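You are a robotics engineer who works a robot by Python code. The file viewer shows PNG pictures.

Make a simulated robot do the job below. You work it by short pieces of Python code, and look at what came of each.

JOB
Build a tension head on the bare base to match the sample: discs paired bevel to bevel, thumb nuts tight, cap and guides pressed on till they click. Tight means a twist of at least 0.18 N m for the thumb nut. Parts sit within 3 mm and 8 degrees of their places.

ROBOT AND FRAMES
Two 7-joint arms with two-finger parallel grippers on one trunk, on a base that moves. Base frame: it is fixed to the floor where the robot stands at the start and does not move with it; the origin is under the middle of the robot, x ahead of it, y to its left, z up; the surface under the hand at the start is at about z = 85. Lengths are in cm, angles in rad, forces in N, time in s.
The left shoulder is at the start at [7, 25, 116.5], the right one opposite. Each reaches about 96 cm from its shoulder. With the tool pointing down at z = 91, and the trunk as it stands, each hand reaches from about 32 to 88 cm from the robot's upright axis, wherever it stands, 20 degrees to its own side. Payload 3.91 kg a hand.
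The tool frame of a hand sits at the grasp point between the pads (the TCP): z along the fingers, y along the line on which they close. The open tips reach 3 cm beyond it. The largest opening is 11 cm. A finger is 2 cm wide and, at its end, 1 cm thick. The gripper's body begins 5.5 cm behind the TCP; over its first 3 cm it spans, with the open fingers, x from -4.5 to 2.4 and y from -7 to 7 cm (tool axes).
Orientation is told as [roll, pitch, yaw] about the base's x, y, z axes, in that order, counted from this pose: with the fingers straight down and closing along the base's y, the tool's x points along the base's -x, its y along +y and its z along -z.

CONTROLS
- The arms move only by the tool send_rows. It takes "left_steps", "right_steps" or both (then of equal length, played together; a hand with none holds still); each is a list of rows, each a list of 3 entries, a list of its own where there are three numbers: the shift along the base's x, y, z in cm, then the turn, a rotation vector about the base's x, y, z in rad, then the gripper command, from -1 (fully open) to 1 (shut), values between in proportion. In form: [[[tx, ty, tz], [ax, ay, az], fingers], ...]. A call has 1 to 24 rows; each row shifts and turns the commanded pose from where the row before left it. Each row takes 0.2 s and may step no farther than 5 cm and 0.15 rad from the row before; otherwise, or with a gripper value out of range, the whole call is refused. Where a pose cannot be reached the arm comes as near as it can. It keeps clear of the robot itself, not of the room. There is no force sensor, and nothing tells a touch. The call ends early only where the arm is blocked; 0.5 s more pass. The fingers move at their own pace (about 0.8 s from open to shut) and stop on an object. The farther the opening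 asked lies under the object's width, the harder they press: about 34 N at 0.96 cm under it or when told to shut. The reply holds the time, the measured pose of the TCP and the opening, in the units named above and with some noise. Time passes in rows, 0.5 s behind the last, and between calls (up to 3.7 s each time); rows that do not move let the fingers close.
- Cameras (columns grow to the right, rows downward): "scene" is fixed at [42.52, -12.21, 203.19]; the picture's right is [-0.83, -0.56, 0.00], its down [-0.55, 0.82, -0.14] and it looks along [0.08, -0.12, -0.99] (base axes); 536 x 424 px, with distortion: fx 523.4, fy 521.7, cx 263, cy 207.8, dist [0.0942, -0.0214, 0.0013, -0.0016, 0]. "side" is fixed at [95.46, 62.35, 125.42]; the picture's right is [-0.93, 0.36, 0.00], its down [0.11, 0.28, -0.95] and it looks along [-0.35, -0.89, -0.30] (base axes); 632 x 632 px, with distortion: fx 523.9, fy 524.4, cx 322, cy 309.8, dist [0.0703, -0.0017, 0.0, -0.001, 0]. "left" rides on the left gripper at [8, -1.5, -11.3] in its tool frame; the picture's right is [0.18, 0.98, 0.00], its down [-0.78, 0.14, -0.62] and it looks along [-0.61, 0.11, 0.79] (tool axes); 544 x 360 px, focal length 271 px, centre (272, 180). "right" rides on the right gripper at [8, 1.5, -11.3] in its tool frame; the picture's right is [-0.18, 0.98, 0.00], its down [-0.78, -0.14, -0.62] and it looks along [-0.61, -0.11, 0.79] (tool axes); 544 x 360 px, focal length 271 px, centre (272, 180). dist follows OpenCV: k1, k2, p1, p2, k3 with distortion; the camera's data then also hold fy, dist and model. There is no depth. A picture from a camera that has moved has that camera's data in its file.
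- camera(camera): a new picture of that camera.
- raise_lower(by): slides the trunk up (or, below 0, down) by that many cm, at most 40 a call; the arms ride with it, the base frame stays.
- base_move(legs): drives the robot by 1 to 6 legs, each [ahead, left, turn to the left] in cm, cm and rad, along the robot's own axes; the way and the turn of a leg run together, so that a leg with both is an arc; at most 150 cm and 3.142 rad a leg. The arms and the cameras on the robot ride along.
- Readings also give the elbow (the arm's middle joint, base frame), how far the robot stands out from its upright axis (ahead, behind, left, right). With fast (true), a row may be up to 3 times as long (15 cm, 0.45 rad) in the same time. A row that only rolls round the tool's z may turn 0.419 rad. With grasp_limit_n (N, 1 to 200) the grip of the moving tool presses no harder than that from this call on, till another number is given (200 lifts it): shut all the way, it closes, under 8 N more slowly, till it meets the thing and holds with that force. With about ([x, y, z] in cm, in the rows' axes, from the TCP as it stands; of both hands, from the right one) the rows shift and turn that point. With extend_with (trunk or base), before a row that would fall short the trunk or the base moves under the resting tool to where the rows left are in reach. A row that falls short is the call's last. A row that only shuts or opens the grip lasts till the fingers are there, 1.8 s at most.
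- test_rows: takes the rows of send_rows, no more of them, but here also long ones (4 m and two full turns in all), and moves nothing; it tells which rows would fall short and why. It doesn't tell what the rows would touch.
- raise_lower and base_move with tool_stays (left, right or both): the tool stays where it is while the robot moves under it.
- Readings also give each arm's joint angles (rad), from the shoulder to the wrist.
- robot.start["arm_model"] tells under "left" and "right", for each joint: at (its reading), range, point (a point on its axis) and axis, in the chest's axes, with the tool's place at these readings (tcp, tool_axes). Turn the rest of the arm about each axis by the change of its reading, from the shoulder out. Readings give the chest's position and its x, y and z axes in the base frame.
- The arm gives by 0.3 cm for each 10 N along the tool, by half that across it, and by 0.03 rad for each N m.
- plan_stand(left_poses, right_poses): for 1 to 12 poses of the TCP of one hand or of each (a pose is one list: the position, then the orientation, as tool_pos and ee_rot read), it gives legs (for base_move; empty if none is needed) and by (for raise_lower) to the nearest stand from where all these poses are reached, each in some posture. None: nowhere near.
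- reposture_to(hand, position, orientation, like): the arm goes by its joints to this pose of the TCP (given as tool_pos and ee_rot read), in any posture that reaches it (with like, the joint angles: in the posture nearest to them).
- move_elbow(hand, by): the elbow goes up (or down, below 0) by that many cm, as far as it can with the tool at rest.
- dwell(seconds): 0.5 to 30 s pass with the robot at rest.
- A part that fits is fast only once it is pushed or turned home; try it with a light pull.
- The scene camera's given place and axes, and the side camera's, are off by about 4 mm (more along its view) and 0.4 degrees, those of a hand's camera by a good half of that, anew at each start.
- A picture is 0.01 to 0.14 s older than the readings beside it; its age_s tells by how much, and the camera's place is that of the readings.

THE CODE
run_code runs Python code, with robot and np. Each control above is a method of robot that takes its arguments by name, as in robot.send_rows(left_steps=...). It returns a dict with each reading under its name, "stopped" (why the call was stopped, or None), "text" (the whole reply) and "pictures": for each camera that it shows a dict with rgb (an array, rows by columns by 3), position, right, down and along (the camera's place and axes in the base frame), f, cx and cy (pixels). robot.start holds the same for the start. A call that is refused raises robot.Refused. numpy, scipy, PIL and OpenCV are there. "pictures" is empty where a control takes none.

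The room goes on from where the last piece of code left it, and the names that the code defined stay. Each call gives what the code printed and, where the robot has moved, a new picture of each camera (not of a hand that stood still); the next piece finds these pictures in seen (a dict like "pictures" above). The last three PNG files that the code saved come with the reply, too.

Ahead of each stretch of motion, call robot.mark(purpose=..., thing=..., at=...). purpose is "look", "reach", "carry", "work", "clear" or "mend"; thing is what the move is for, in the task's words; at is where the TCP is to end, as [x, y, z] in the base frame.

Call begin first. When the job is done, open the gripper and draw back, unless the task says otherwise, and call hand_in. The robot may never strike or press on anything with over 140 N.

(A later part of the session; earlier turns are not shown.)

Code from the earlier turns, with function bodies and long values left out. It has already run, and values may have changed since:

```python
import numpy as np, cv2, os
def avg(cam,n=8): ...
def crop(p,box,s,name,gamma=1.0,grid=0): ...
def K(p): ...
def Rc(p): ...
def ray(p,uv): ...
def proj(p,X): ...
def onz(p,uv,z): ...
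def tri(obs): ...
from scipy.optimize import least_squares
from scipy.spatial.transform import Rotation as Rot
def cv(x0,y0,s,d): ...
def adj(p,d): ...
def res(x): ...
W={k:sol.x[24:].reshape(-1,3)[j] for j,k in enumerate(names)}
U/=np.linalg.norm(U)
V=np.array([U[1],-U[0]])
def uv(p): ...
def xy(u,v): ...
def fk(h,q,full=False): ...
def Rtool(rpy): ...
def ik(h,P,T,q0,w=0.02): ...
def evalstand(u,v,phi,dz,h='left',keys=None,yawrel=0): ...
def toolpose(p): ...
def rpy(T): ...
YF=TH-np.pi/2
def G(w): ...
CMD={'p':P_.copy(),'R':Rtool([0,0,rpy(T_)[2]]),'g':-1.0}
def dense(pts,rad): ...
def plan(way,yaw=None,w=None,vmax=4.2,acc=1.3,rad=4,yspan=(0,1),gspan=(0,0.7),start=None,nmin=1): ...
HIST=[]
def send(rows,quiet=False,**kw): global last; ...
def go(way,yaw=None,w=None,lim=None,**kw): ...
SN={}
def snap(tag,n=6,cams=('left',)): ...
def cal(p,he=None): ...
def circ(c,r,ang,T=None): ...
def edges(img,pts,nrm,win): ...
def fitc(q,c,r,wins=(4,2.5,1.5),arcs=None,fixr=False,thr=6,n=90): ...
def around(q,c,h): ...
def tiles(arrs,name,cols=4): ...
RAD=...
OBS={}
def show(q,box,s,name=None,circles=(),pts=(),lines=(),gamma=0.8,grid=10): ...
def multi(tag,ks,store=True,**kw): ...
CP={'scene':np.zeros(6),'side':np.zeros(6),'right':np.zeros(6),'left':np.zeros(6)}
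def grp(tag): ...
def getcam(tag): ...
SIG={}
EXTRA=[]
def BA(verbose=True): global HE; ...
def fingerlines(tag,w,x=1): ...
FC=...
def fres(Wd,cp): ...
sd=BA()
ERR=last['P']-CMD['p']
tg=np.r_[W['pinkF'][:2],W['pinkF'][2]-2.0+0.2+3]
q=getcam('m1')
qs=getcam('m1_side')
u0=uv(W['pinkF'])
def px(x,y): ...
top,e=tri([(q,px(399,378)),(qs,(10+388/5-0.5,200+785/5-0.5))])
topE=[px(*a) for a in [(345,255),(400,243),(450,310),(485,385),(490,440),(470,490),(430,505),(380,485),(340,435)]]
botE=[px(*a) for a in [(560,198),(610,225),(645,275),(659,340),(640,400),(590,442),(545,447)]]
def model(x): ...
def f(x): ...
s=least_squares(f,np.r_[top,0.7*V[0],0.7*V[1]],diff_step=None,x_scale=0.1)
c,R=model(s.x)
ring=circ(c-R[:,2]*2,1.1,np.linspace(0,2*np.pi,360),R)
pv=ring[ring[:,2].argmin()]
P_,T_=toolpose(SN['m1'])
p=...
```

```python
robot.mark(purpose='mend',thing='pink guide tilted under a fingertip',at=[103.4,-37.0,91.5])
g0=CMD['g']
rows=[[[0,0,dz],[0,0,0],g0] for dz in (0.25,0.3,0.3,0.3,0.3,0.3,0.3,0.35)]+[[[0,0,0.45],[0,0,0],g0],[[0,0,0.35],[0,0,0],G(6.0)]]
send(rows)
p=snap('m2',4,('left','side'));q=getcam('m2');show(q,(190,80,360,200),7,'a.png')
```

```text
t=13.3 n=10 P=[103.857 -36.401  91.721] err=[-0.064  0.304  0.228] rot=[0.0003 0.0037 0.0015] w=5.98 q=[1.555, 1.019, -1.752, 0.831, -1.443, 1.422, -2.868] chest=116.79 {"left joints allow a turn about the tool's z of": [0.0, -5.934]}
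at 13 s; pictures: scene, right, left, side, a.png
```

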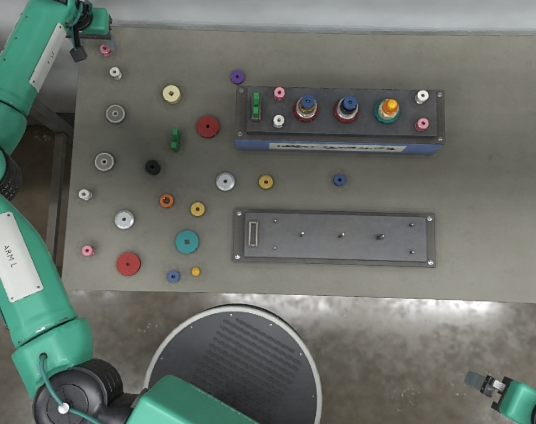

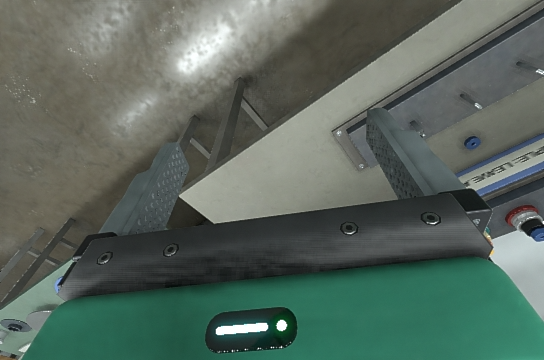

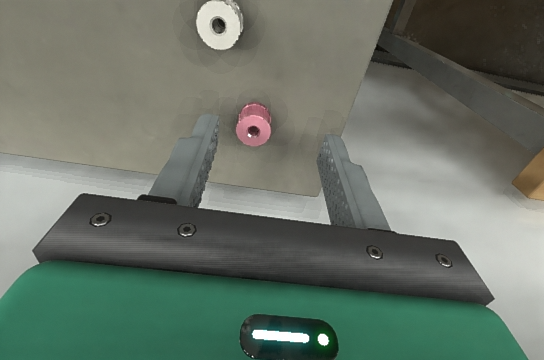

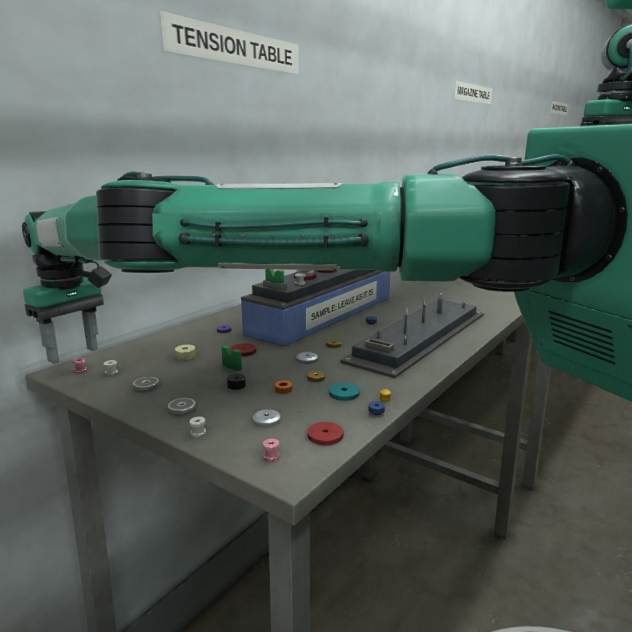

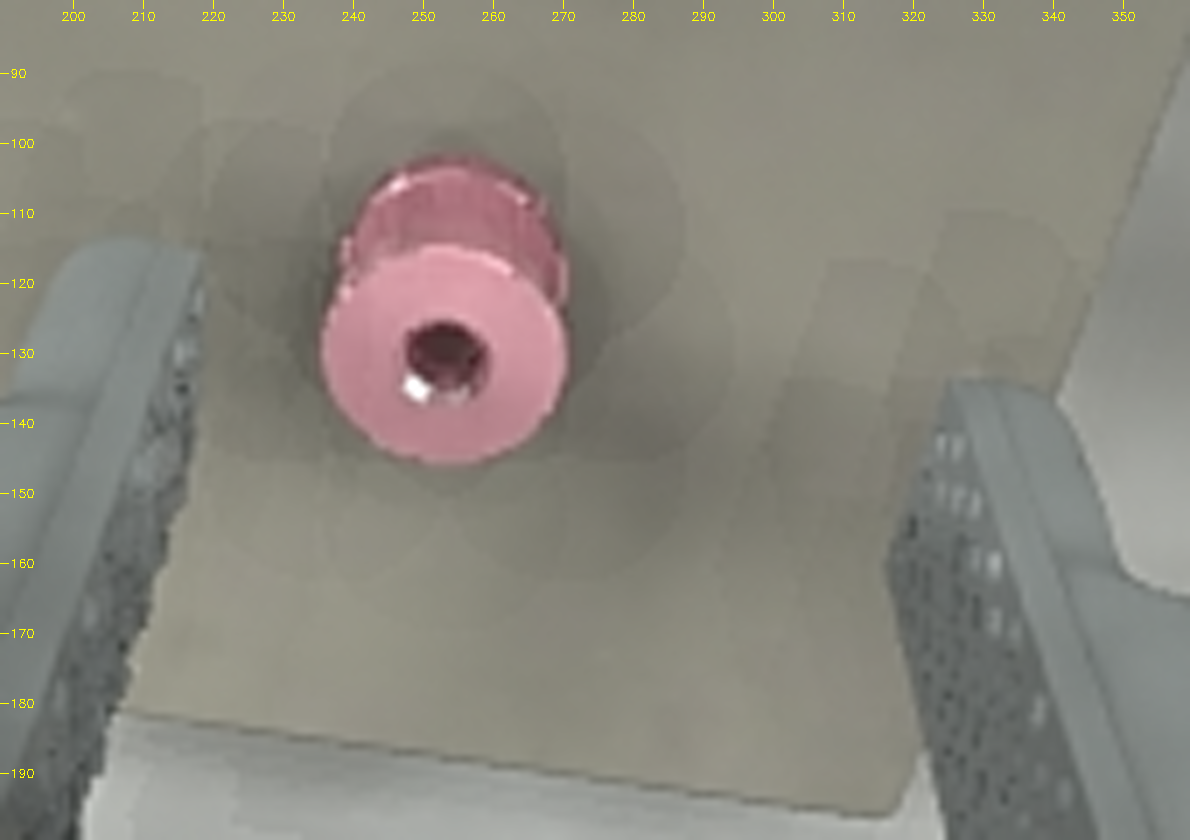

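```python
for k in [k for k in OBS if k[1]=='pinkF']: OBS[(k[0],'pinkF0')]=OBS.pop(k); SIG[(k[0],'pinkF0')]=SIG.get(k,0.2)
W['pinkF0']=W['pinkF'].copy()
q=getcam('m2');c=onz(q,(253,130.5),87.17);f=fitc(q,c,1.12);print(f['c'],f['r'],f['rms'],uv(f['c']));W['pinkF']=f['c']
f2=fitc(q,W['whiteF'],1.12);print('white check',f2['c']-W['whiteF'],f2['r']);OBS[('m2','whiteF')]=f2['px']
# gripper changes in one step, never as a ramp of small steps
_plan=plan
def plan(way,yaw=None,w=None,gat=0.0,**kw):
    st=kw.get('start') or CMD;g0=st['g']
    rows,e=_plan(way,yaw,w,**kw)
    for i,r_ in enumerate(rows): r_[2]=float(e['g'] if i>=min(len(rows)-1,gat*len(rows)) else g0)
    return rows,e
ERR=last['P']-CMD['p'];ERR[2]=0.1
tg=np.r_[W['pinkF'][:2],88.4]
robot.mark(purpose='reach',thing='pink guide (far one)',at=tg.round(1).tolist())
go([tg-ERR+[0,0,2.2],tg-ERR],None,None,rad=1.5,acc=0.35,vmax=0.8)
p=snap('pinkF_g0');q=getcam('pinkF_g0');show(q,(190,90,360,210),7,'a.png',[(W['pinkF'],1.12)],lines=fingerlines('pinkF_g0',6.16))
print(last['P']-tg)
```

```text
[103.20552719 -37.32224065  87.17      ] 1.1072321535963652 0.13143072027275066 [67.22947109 86.74404133]
white check [0.02398599 0.00869603 0.        ] 1.101114565445229
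t=15.0 n=7 P=[103.34  -37.446  88.495] err=[0.07  0.18  0.195] rot=[-0.0016  0.0041  0.0039] w=5.98 q=[1.494, 0.976, -1.745, 0.775, -1.428, 1.375, -2.88] chest=116.79 {"left joints allow a turn about the tool's z of": [0.0, -5.934]}
[ 0.1342241  -0.12392015  0.09513717]
at 15 s; pictures: scene, left, side, a.png
```

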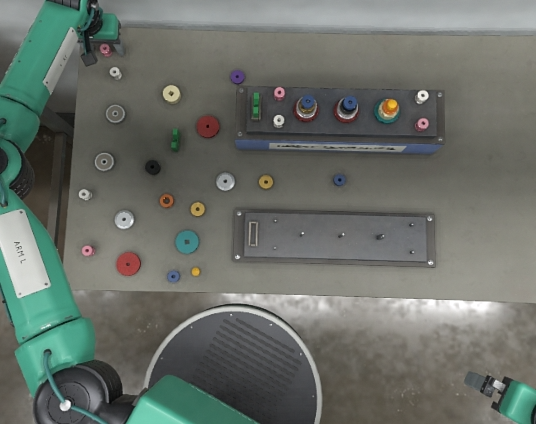

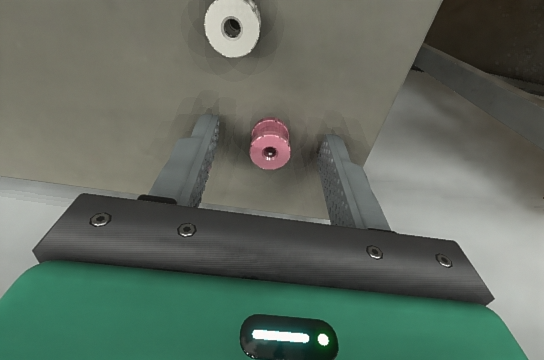

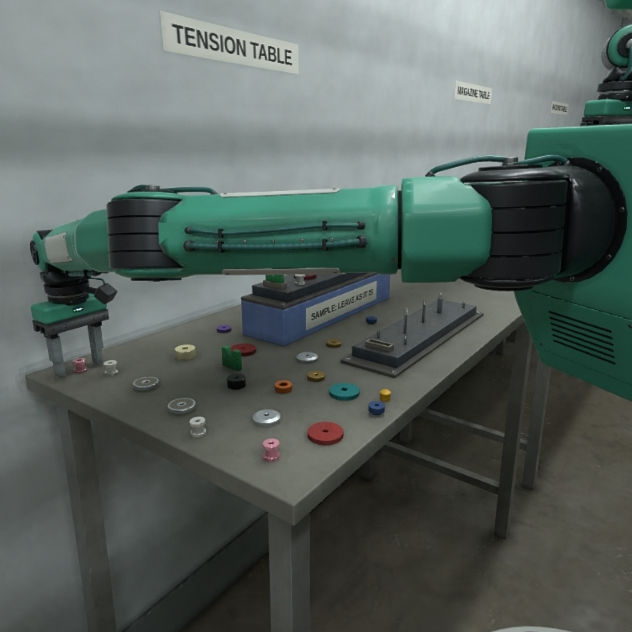

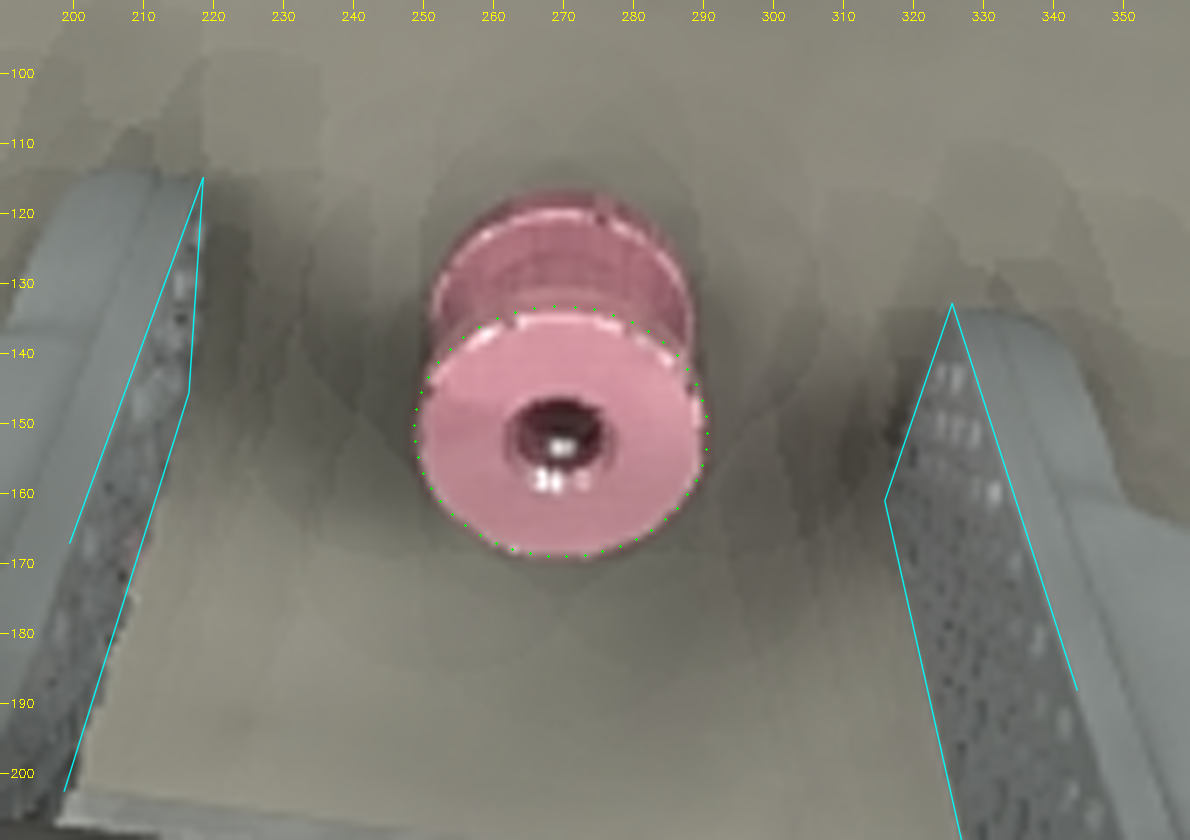

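```python
ZT=85.17
def boxpts(x,y,z,d=0.7):
    g=[np.linspace(a,b,max(2,int((b-a)/d)+2)) for a,b in(x,y,z)];X=np.stack(np.meshgrid(*g,indexing='ij'),-1)
    m=np.zeros(X.shape[:3],bool);m[[0,-1]]=1;m[:,[0,-1]]=1;m[:,:,[0,-1]]=1;return X[m]
BODY=np.vstack([boxpts((-4.5,2.4),(-7,7),(-8.5,-5.5),1.2),boxpts((-5,10),(-7.2,7.2),(-19,-8.5),2.5)])
def handpts(w,held=0):
    f=np.vstack([boxpts((-1,1),(w/2,w/2+1.1),(1.0,3)),boxpts((-1.2,1.2),(w/2,w/2+2),(-5.5,1.0))])
    L=[f,f*[1,-1,1],BODY]
    if held: L.append(circ([0,0,3.2],held,np.linspace(0,2*np.pi,20)))
    return np.vstack(L)
LOOSE=set(['pinkN','whiteF','whiteN','red1','red2','teal','cream','brass1','brass2','black','orange','nut1','nut2','cap','discD1','discD2','discU1','discU2','purple','green'])
RAD.update(purple=1.6,green=2.6,red1=2.6,red2=2.6,teal=2.6,cream=2.0,brass1=1.6,brass2=1.6,black=1.6,discD1=2.15,discD2=2.15,discU1=2.15,discU2=2.15)
STK={'p1':(0.3,93.5),'p2':(0.3,93.5),'p3':(0.6,93.0),'pinFL':(0.3,89.7),'pinNL':(0.3,89.7),'pinFR':(0.3,89.7),'pinNR':(0.3,89.7)}
BOX={'plinth':(-9,36.2,64.4,76.8,94.4),'splate':(-6.5,33.6,65.5,75.8,96.4),'sstack':(-4.5,32.6,66.2,75,101.9),'plate':(-6.6,33.6,39.5,49.6,87.9),'slot':(30.5,32.6,41.8,47.3,89.2)}
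def clear(P,yaw,w,held=0,skip=()):
    X=P+handpts(w,held)@Rtool([0,0,yaw]).T;u=X[:,:2]@U;v=X[:,:2]@V;z=X[:,2];o={}
    for k,(a,b,c,d,t) in BOX.items():
        if k not in skip: o[k]=np.sqrt(np.maximum(0,np.maximum(a-u,u-b))**2+np.maximum(0,np.maximum(c-v,v-d))**2+np.maximum(0,z-t)**2).min()
    cyl={k:(W[k],RAD[k],W[k][2]) for k in LOOSE};cyl.update({k:(W[k],r,t) for k,(r,t) in STK.items()})
    for k,(c,r,t) in cyl.items():
        if k not in skip: o[k]=np.sqrt(np.maximum(0,np.linalg.norm(X[:,:2]-c[:2],axis=1)-r)**2+np.maximum(0,z-t)**2).min()
    return o
def check(rows,w=None,held=0,skip=(),start=None,n=4):
    st=start or CMD;P=st['p'].copy();y=st['yaw'];best={};g=st['g']
    for r_ in rows:
        ww=w if w is not None else (1-min(g,r_[2]))*5.5;g=r_[2]
        for t in (1/3,2/3,1):
            for k,d in clear(P+t*np.array(r_[0]),y+t*r_[1][2],ww,held,skip).items(): best[k]=min(best.get(k,99),d)
        P=P+r_[0];y+=r_[1][2]
    o=sorted(best.items(),key=lambda a:a[1])[:n];print('clearance',[(k,round(float(d),1)) for k,d in o]);return o[0][1]
def P3(u,v,z): return np.r_[xy(u,v),z]
d=tg-last['P']+[0,0,-0.05];d[:2]*=0.7
robot.mark(purpose='reach',thing='pink guide (far one)',at=tg.round(1).tolist())
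send([[d.tolist(),[0,0,0],CMD['g']],[[0,0,0],[0,0,0],1.0]],grasp_limit_n=30)
p=snap('pinkF_g1');q=getcam('pinkF_g1');a=show(q,(220,100,320,190),7,None,[(W['pinkF'],1.12)])
ERR=np.array([0,0.25,0.15]);h=np.r_[W['pinFL'][:2],97.2]
rows,e=plan([CMD['p']+[0,0,7],P3(49,58,98.5),h-ERR],YF,None,rad=[5,12])
c=check(rows,2.2,1.1)
if c>1.5 and 1.8<last['left_width']<2.4:
    robot.mark(purpose='carry',thing='pink guide to its pin',at=[*h[:2].round(1).tolist(),91.1])
    send(rows)
    p=snap('pinkF_c');q=getcam('pinkF_c');tiles([a,show(q,(220,100,320,190),7)],'a.png');show(q,(100,0,400,200),4.5,'b.png',pts=[proj(q,W[k]) for k in['pinFL','pinNL','p1','p1b','sFL','sFR','sNL','sNR']])
```

```text
t=16.2 n=2 P=[103.148 -37.524  88.278] err=[-0.028  0.016  0.123] rot=[-0.0027  0.0035  0.0046] w=2.11 q=[1.491, 0.976, -1.744, 0.778, -1.428, 1.37, -2.878] chest=116.79 {"left joints allow a turn about the tool's z of": [0.0, -5.934]}
clearance [('whiteF', 3.4), ('p1', 3.8), ('pinFL', 4.2), ('slot', 4.9)]
t=21.2 n=19 P=[ 48.227 -25.91   97.146] err=[0.104 0.102 0.096] rot=[0.     0.0031 0.0031] w=2.1 q=[1.703, 0.672, -1.726, 2.032, -1.51, 1.457, -1.319] chest=116.12 {"left joints allow a turn about the tool's z of": [1.571, -4.363]}
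at 21 s; pictures: scene, left, side, a.png, b.png
```

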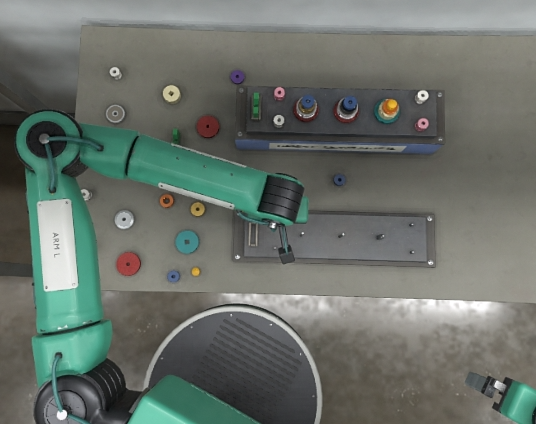

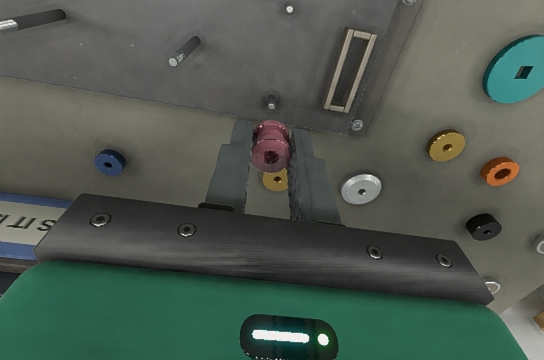

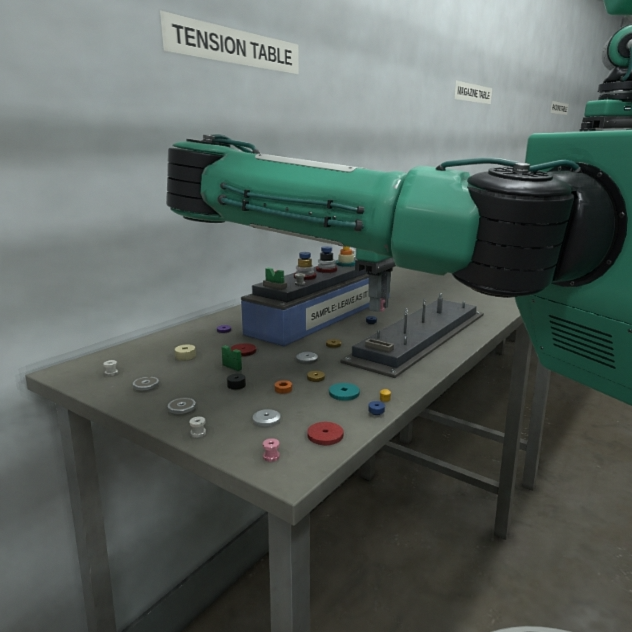

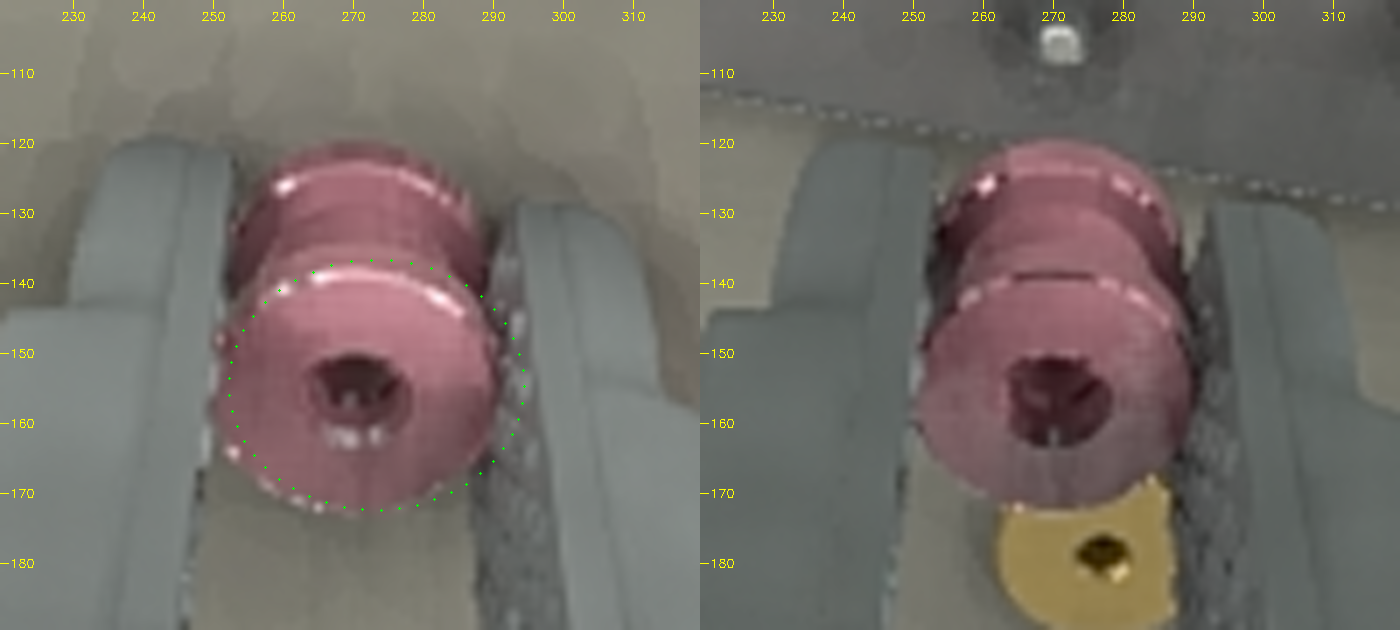

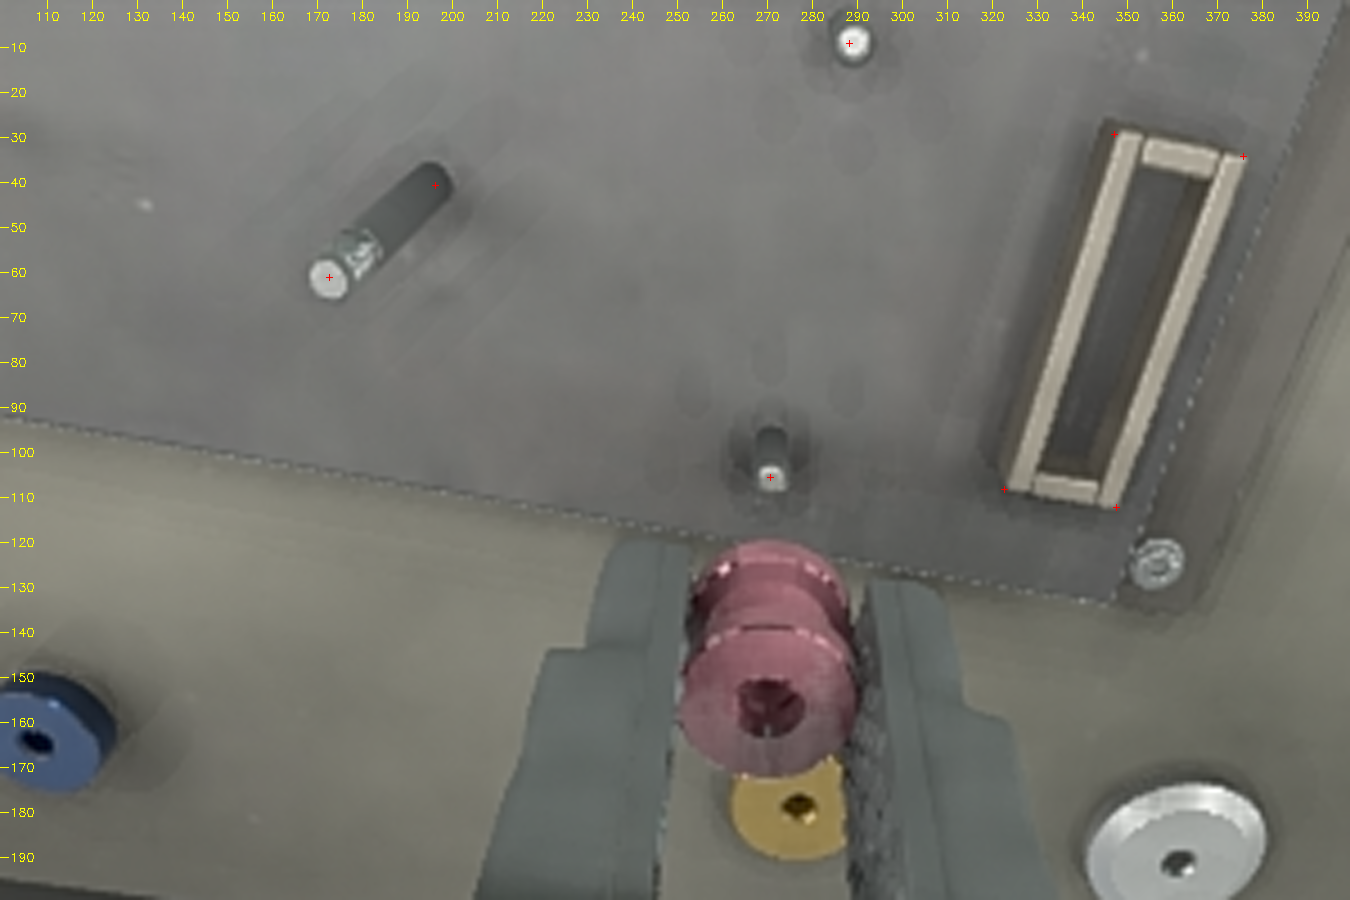

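```python
RAD.update(p1=0.22,p2=0.22,pinFL=0.22,pinNL=0.22,pinFR=0.22,pinNR=0.22,scrFL=0.45,scrNL=0.45,p3=0.22)
T=multi('pinkF_c',['p1','pinFL','pinNL'],wins=(1.5,1.2))
T+=multi('pinkF_c',['nut2','brass1','orange','black'],wins=(2.5,1.5))
tiles(T,'a.png',4)
q=getcam('pinkF_c')
show(q,(400,20,544,250),5,'b.png',pts=[proj(q,W[k]) for k in['teal','orange','brass1','black']])
a=show(q,(0,0,90,50),8,None,pts=[proj(q,W['p2'])]);b=show(q,(315,20,385,135),8,None)
tiles([a,b],'c.png')
```

```text
pinkF_c p1 [ 0.006 -0.025] r 0.204 rms 0.07 90 [172.51  61.72]
pinkF_c pinFL [ 0.027 -0.006] r 0.205 rms 0.08 90 [270.99 105.89]
pinkF_c pinNL [0.027 0.059] r 0.163 rms 0.19 90 [289.3    8.69]
pinkF_c nut2 [ 0.031 -0.021] r 1.299 rms 0.17 90 [107.76 164.71]
pinkF_c brass1 [0.077 0.028] r 1.593 rms 0.15 90 [446.64 147.14]
pinkF_c orange [0.063 0.069] r 1.498 rms 0.25 90 [501.97 173.74]
pinkF_c black [0.102 0.005] r 1.581 rms 0.22 90 [486.68 231.55]
at 21 s; pictures: a.png, b.png, c.png
```

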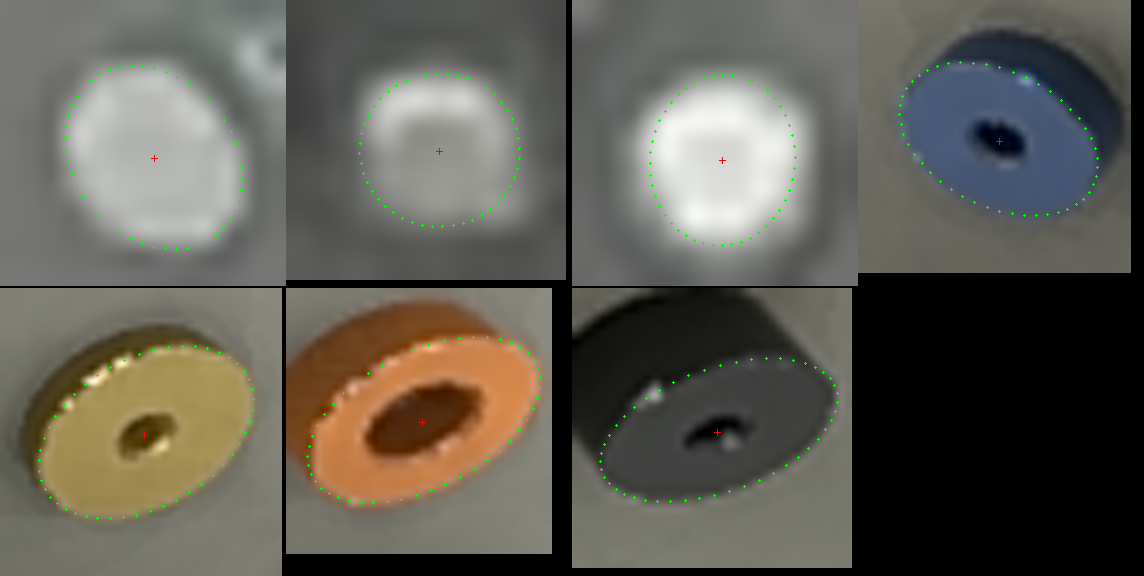

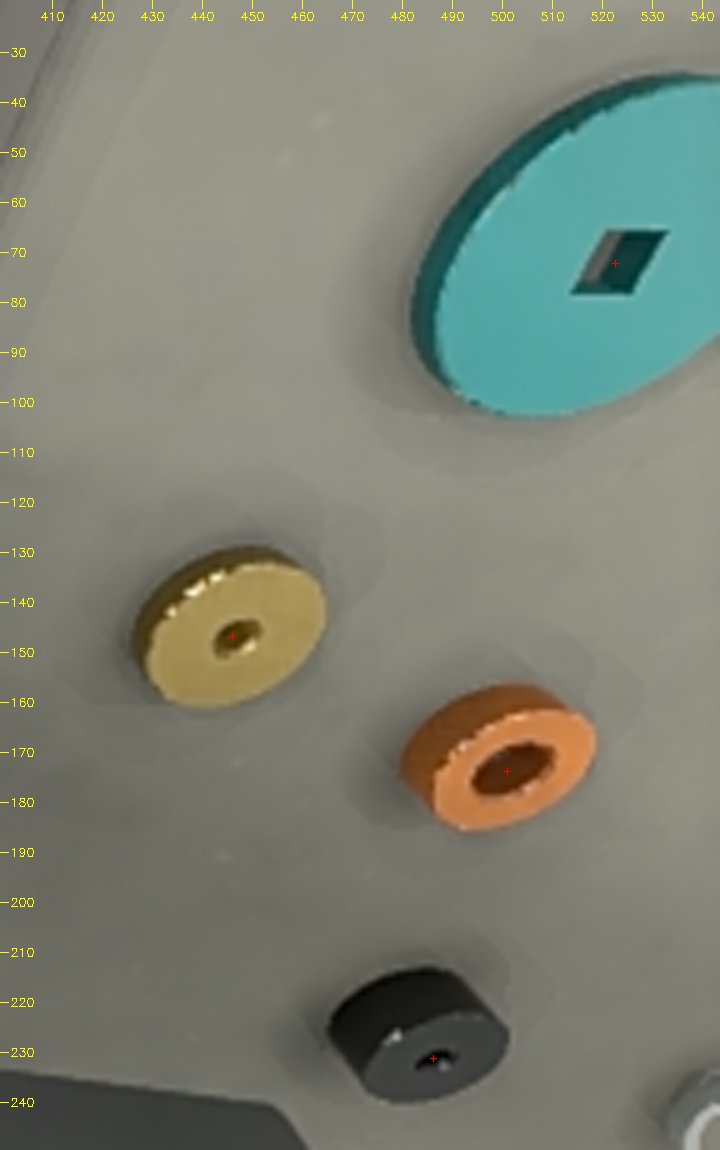

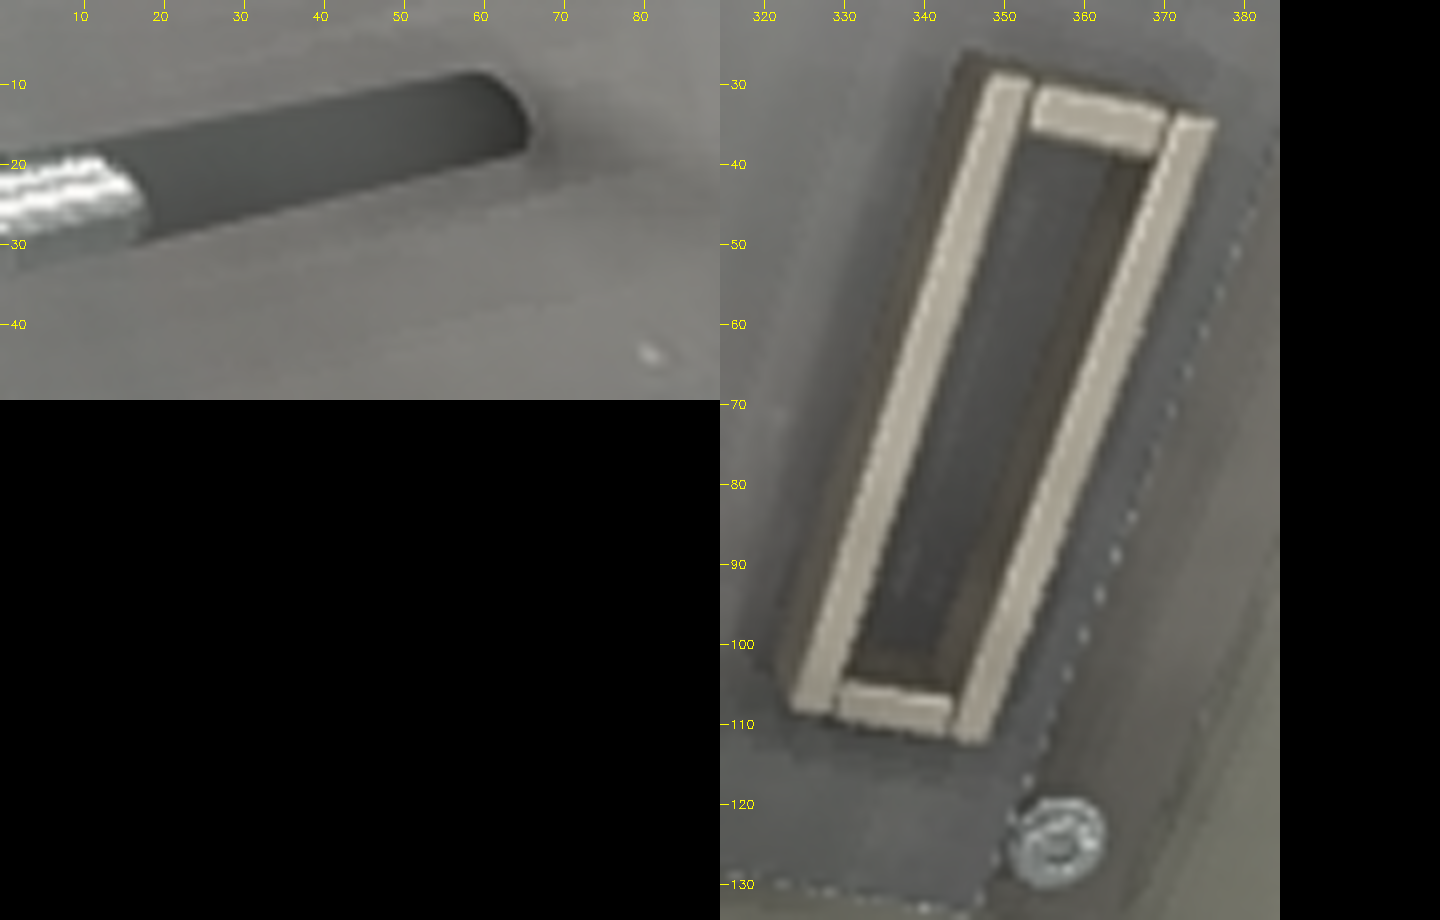

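```python
for k,v in dict(sNR=(315+(990-720)/8-.5,20+71/8-.5),sNL=(315+(1218-720)/8-.5,20+119/8-.5),sFR=(315+(789-720)/8-.5,20+710/8-.5),sFL=(315+(986-720)/8-.5,20+745/8-.5),scrFL=(315+(1058-720)/8-.5,20+843/8-.5),teal=(400+620/5-.5,20+262/5-.5),discU2=(100+1178/4.5-.5,863/4.5-.5),brass2=(100+798/4.5-.5,806/4.5-.5)).items():
    OBS[('pinkF_c',k)]=np.array(v);SIG[('pinkF_c',k)]=0.4
multi('pinkF_g0',['whiteF'],wins=(2.5,1.5))
sd=BA()
def rep(ks):
    for k in ks: print(k,uv(W[k]).round(3),W[k][2].round(3),sd[k].round(3) if k in sd else '')
rep(['whiteF','pinkN','whiteN','red1','red2','brass1','brass2','black','orange','teal','cream','nut1','nut2','cap','discU1','discD1','p1','p1b','p2','p3','pinFL','pinNL','pinFR','pinNR','sFL','sFR','sNL','sNR','Sn1','Sn2','Scap','SpFL','SwNL'])
def inhand(tag,ztool,r,x0=(0,0),**kw):
    q=getcam(tag);P_,T_=toolpose(SN[tag]);f=fitc(q,P_+T_@np.array([x0[0],x0[1],ztool]),r,**kw)
    f['t']=T_.T@(f['c']-P_);return f
T=[]
for tag in['pinkF_g1','pinkF_c']:
    zt=toolpose(SN['pinkF_g1'])[0][2]-W['whiteF'][2]
    f=inhand(tag,zt,1.1,wins=(3,2,1.2));f2=inhand(tag,zt,0.42,f['t'][:2],wins=(1.5,1.2));f3=inhand(tag,zt+1.95,1.1,f['t'][:2],wins=(2,1.2),arcs=[(215,325)],fixr=True)
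    print(tag,[(g['t'].round(3),round(g['r'],3),round(g['rms'],2)) for g in(f,f2,f3)])
    T.append(show(getcam(tag),(235,105,305,185),9,None,[(g['c'],g['r']) for g in(f,f2,f3)]))
tiles(T,'a.png')
```

```text
pinkF_g0 whiteF [ 0.046 -0.025] r 1.099 rms 0.19 72 [231.54  28.16]
HE [ 0.1486 -0.0289  0.3127 -0.0016  0.0016 -0.0033] sd [0.0158 0.022  0.0404 0.0009 0.0005 0.0004] in tool [-0.141  0.176  0.264]
m2 rms 0.12 []
pinkF_c rms 0.08 []
pinkF_g0 rms 0.62 [('whiteF', [-0.0, -0.9])]
pinkF_h rms 0.23 []
right rms 0.16 [('cap', [-0.0, 0.5])]
scene rms 0.1 []
side rms 0.12 []
stand rms 0.05 []
start rms 0.07 []
whiteF [64.663 81.22 ] 87.207 [0.019 0.024 0.075]
pinkN [67.821 40.044] 87.185 [0.055 0.04  0.084]
whiteN [69.579 52.519] 87.16 [0.059 0.08  0.091]
red1 [59.142 37.38 ] 85.805 [0.05  0.043 0.091]
red2 [43.013 69.517] 85.797 [0.05  0.048 0.087]
brass1 [44.454 50.037] 85.803 [0.037 0.026 0.055]
brass2 [29.222 56.821] 85.756 [0.046 0.051 0.087]
black [55.051 59.327] 86.64 [0.046 0.033 0.055]
orange [51.503 51.722] 86.127 [0.042 0.028 0.054]
teal [46.471 42.57 ] 85.846 [0.052 0.035 0.068]
cream [51.585 76.786] 86.792 [0.058 0.054 0.088]
nut1 [48.979 34.811] 86.438 [0.057 0.055 0.082]
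nut2 [12.5  57.69] 86.363 [0.022 0.046 0.062]
cap [44.094 36.034] 86.464 [0.067 0.055 0.087]
discU1 [60.726 47.301] 85.895 [0.06  0.078 0.09 ]
discD1 [64.305 71.763] 85.904 [0.058 0.065 0.088]
p1 [21.181 44.532] 93.413 [0.02  0.037 0.085]
p1b [21.212 44.577] 87.975 [0.059 0.061 0.098]
p2 [12.665 44.575] 93.38 [0.041 0.05  0.105]
p3 [ 4.216 44.518] 92.842 [0.071 0.086 0.12 ]
pinFL [26.889 47.499] 89.627 [0.03  0.032 0.084]
pinNL [26.86  41.483] 89.663 [0.022 0.02  0.096]
pinFR [-2.882 47.57 ] 89.332 [0.504 0.74  2.866]
pinNR [-2.855 41.55 ] 89.62 [0.079 0.09  0.131]
sFL [32.625 47.12 ] 89.238 [0.044 0.032 0.084]
sFR [30.759 47.191] 89.1 [0.042 0.033 0.084]
sNL [32.554 41.841] 89.279 [0.037 0.027 0.083]
sNR [30.719 41.873] 89.186 [0.036 0.028 0.088]
Sn1 [21.224 70.501] 101.698 [0.037 0.061 0.097]
Sn2 [12.729 70.545] 101.66 [0.029 0.069 0.095]
Scap [ 4.258 70.553] 101.215 [0.031 0.079 0.098]
SpFL [26.928 73.43 ] 98.367 [0.074 0.088 0.17 ]
SwNL [26.902 67.489] 98.275 [0.036 0.047 0.088]
pinkF_g1 [(array([ 0.074, -0.01 ,  1.071]), np.float64(1.11), np.float64(0.19)), (array([0.044, 0.028, 1.071]), np.float64(0.423), np.float64(0.14)), (array([-0.031,  0.019,  3.02 ]), 1.1, np.float64(0.07))]
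pinkF_c [(array([ 0.092, -0.018,  1.071]), np.float64(1.086), np.float64(0.25)), (array([0.026, 0.025, 1.071]), np.float64(0.417), np.float64(0.21)), (array([ 0.141, -0.015,  3.021]), 1.1, np.float64(0.16))]
at 21 s; pictures: a.png
```

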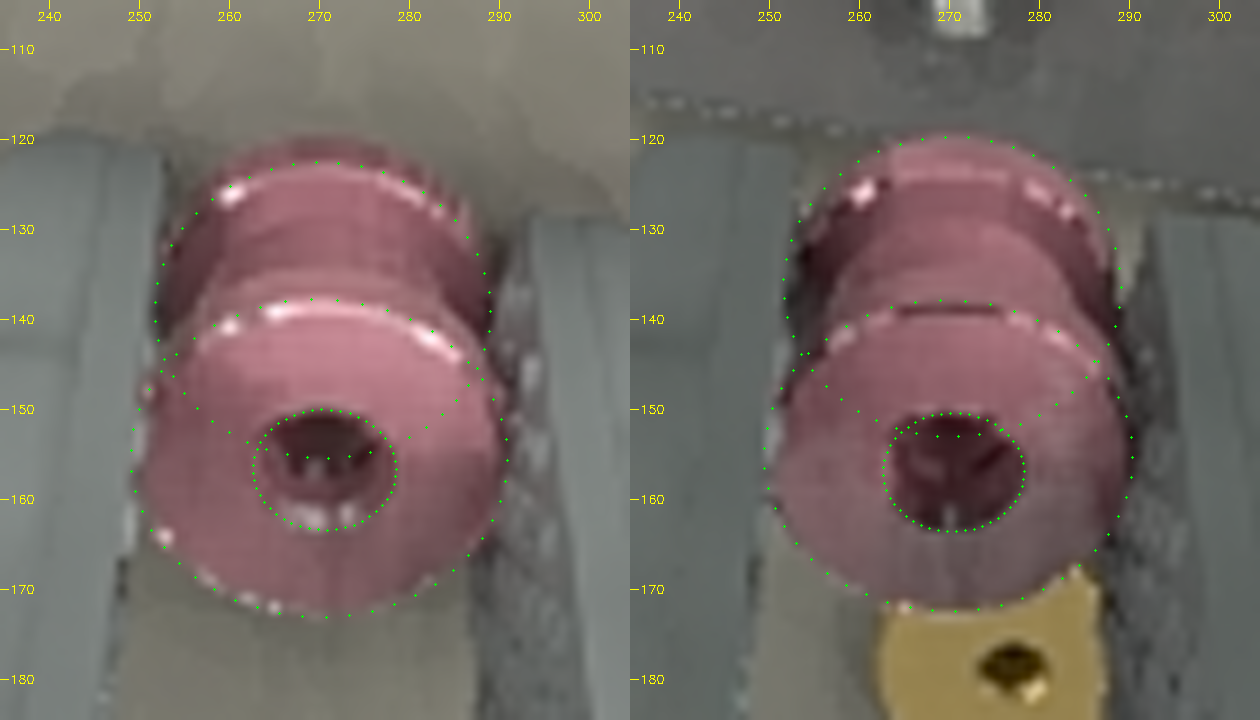

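```python
HELD=np.array([0.08,0,3.07])   # bottom centre of the held part, tool frame
def cur():
    p=robot.camera(camera='left')['pictures']['left'];return toolpose(p)
def tipnow():
    P_,T_=cur();return P_+T_@HELD
def off(k):
    b=tipnow();d=b-W[k];print('part-to-%s  du,dv'%k,uv(d).round(3),'bottom z',b[2].round(3));return d
d=off('pinFL')
go([CMD['p']-d+[0,0,0.45]],acc=0.45,vmax=1.2)
d=off('pinFL')
```

```text
part-to-pinFL  du,dv [-0.004  0.102] bottom z 94.076
t=22.8 n=7 P=[ 48.178 -25.836  93.174] err=[0.105 0.088 0.122] rot=[0.0007 0.0035 0.0025] w=2.1 q=[1.653, 0.661, -1.78, 2.028, -1.583, 1.398, -1.307] chest=116.37 {"left joints allow a turn about the tool's z of": [1.571, -4.189]}
part-to-pinFL  du,dv [-0.004  0.012] bottom z 90.104
at 23 s; pictures: scene, left, side
```

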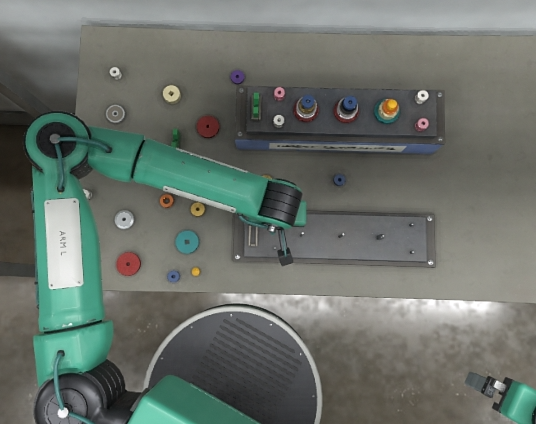

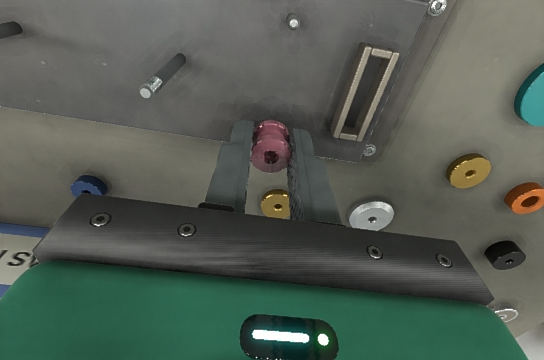

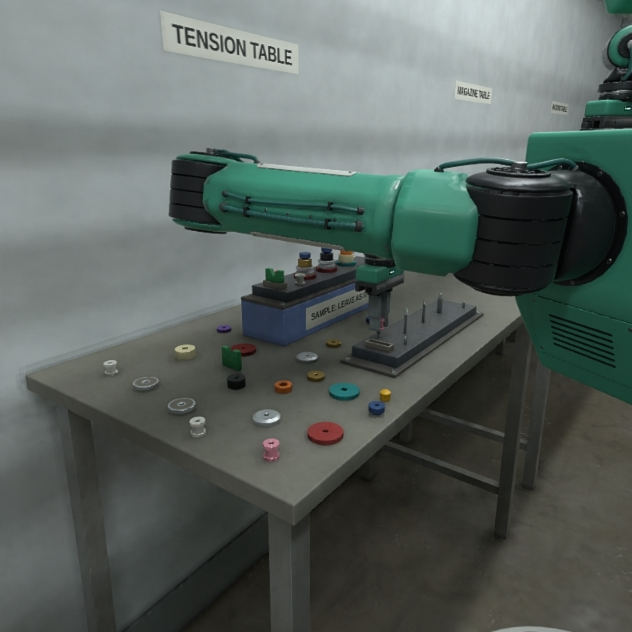

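```python
snap('pinkF_a')
robot.mark(purpose='work',thing='press the pink guide on its pin',at=[*W['pinFL'][:2].round(1).tolist(),91.0])
go([CMD['p']+[0,0,-1.3]],acc=0.25,vmax=0.4)
d=off('pinFL')
q=getcam('pinkF_a')
T=multi('pinkF_a',['p1','pinNL'],wins=(1.5,1.2))
snap('t');show(getcam('t'),(220,100,320,190),7,'a.png')
```

```text
t=24.0 n=5 P=[ 47.968 -25.755  91.844] err=[-0.104  0.168  0.093] rot=[-0.0012  0.0043  0.0014] w=2.1 q=[1.632, 0.66, -1.791, 2.025, -1.607, 1.384, -1.304] chest=116.37 {"left joints allow a turn about the tool's z of": [1.571, -4.363]}
part-to-pinFL  du,dv [-0.144 -0.17 ] bottom z 88.775
pinkF_a p1 [ 0.062 -0.054] r 0.203 rms 0.09 90 [144.84  92.79]
pinkF_a pinNL [ 0.06  -0.048] r 0.168 rms 0.17 90 [293.16  22.67]
at 24 s; pictures: scene, left, side, a.png
```

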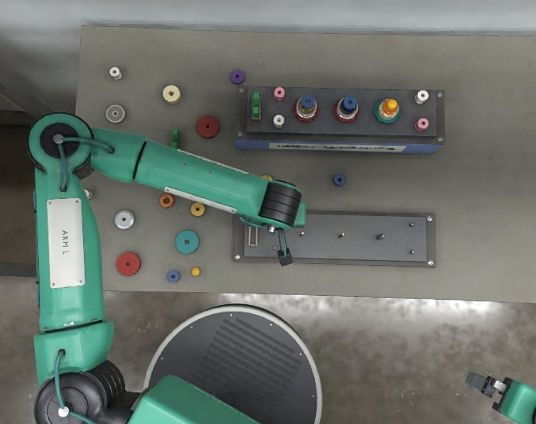

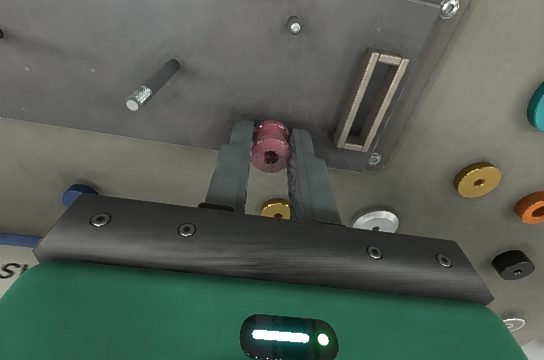

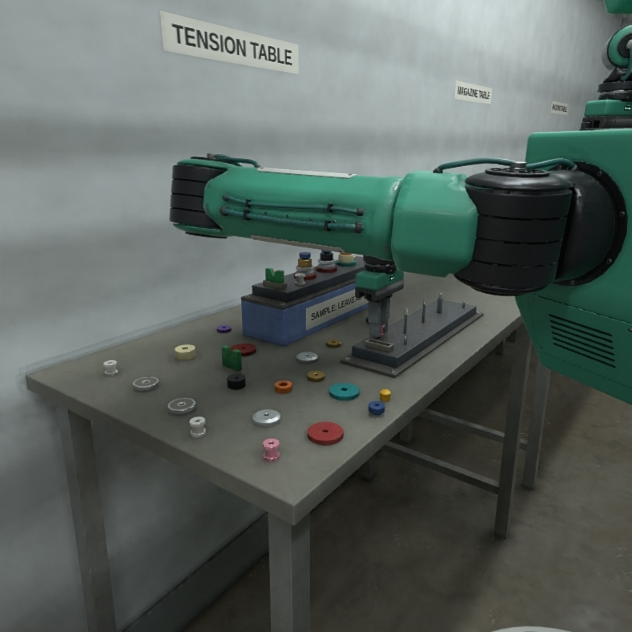

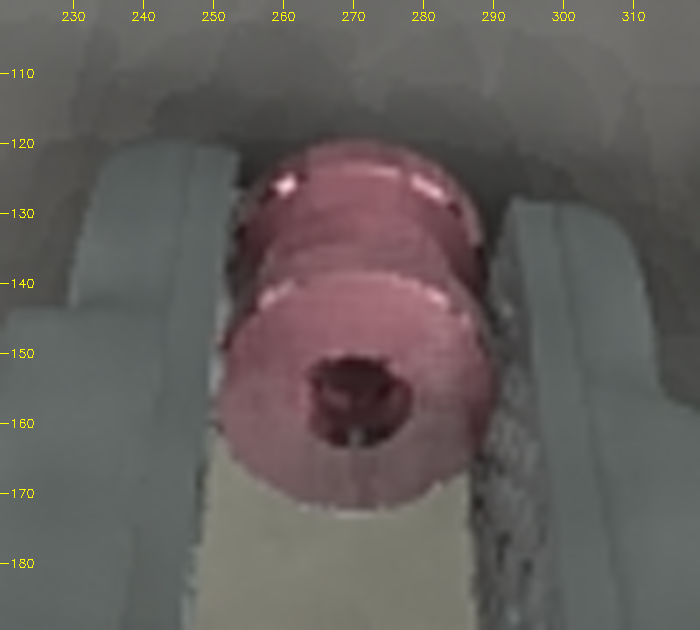

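```python
SN['pinkF_b']=SN['t']
T=multi('pinkF_b',['p1','pinNL'],wins=(3,1.5,1.2),store=False)
T+=multi('pinkF_b',['brass1','black'],wins=(3,2,1.2),store=False)
T+=multi('pinkF_a',['brass1','black'],wins=(3,2,1.2),store=False)
for h in HIST: print((np.array(h[4])-h[2]).round(2),(np.array(h[5])-rpy(h[3])).round(4))
print(SN['t']['age_s'],SN['pinkF_a']['age_s'])
for i in range(3):
    p=robot.camera(camera='left');print(p['text'],p['taken'],p['pictures']['left']['position'],p['pictures']['left']['age_s'])
tiles(T,'a.png',3)
```

```text
pinkF_b p1 [-0.15   0.069] r 0.202 rms 0.06 90 [131.87 104.97]
pinkF_b pinNL [-0.114 -0.006] r 0.224 rms 0.26 90 [294.96  28.87]
pinkF_b brass1 [-0.251  0.003] r 1.584 rms 0.2 90 [478.79 182.43]
pinkF_b black [-0.429 -0.019] r 1.58 rms 0.3 90 [517.28 271.06]
pinkF_a brass1 [ 0.088 -0.058] r 1.587 rms 0.2 90 [469.67 173.21]
pinkF_a black [ 0.089 -0.085] r 1.573 rms 0.2 90 [508.81 260.86]
[ 0.08 -0.25 -0.11] [-0.003   0.0018 -0.0022]
[-0.08 -0.11 -0.16] [-0.0043 -0.0025 -0.001 ]
[ 0.   -0.26 -0.14] [-0.0013 -0.0007 -0.0012]
[-0.02 -0.14 -0.22] [ 0.0016 -0.0021 -0.0016]
[ 0.15 -0.06  0.02] [ 0.0007  0.0005 -0.0053]
[ 0.01 -0.07 -0.08] [-0.      0.0009 -0.0038]
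[-0.04  0.03 -0.07] [ 0.0003 -0.0005 -0.0001]
[ 0.07 -0.08 -0.04] [ 0.0022 -0.0013  0.001 ]
0.034 0.036
taken  [ 42.45 -19.84 103.18] 0.034
taken  [ 42.45 -19.84 103.18] 0.034
taken  [ 42.45 -19.84 103.18] 0.034
at 24 s; pictures: a.png
```

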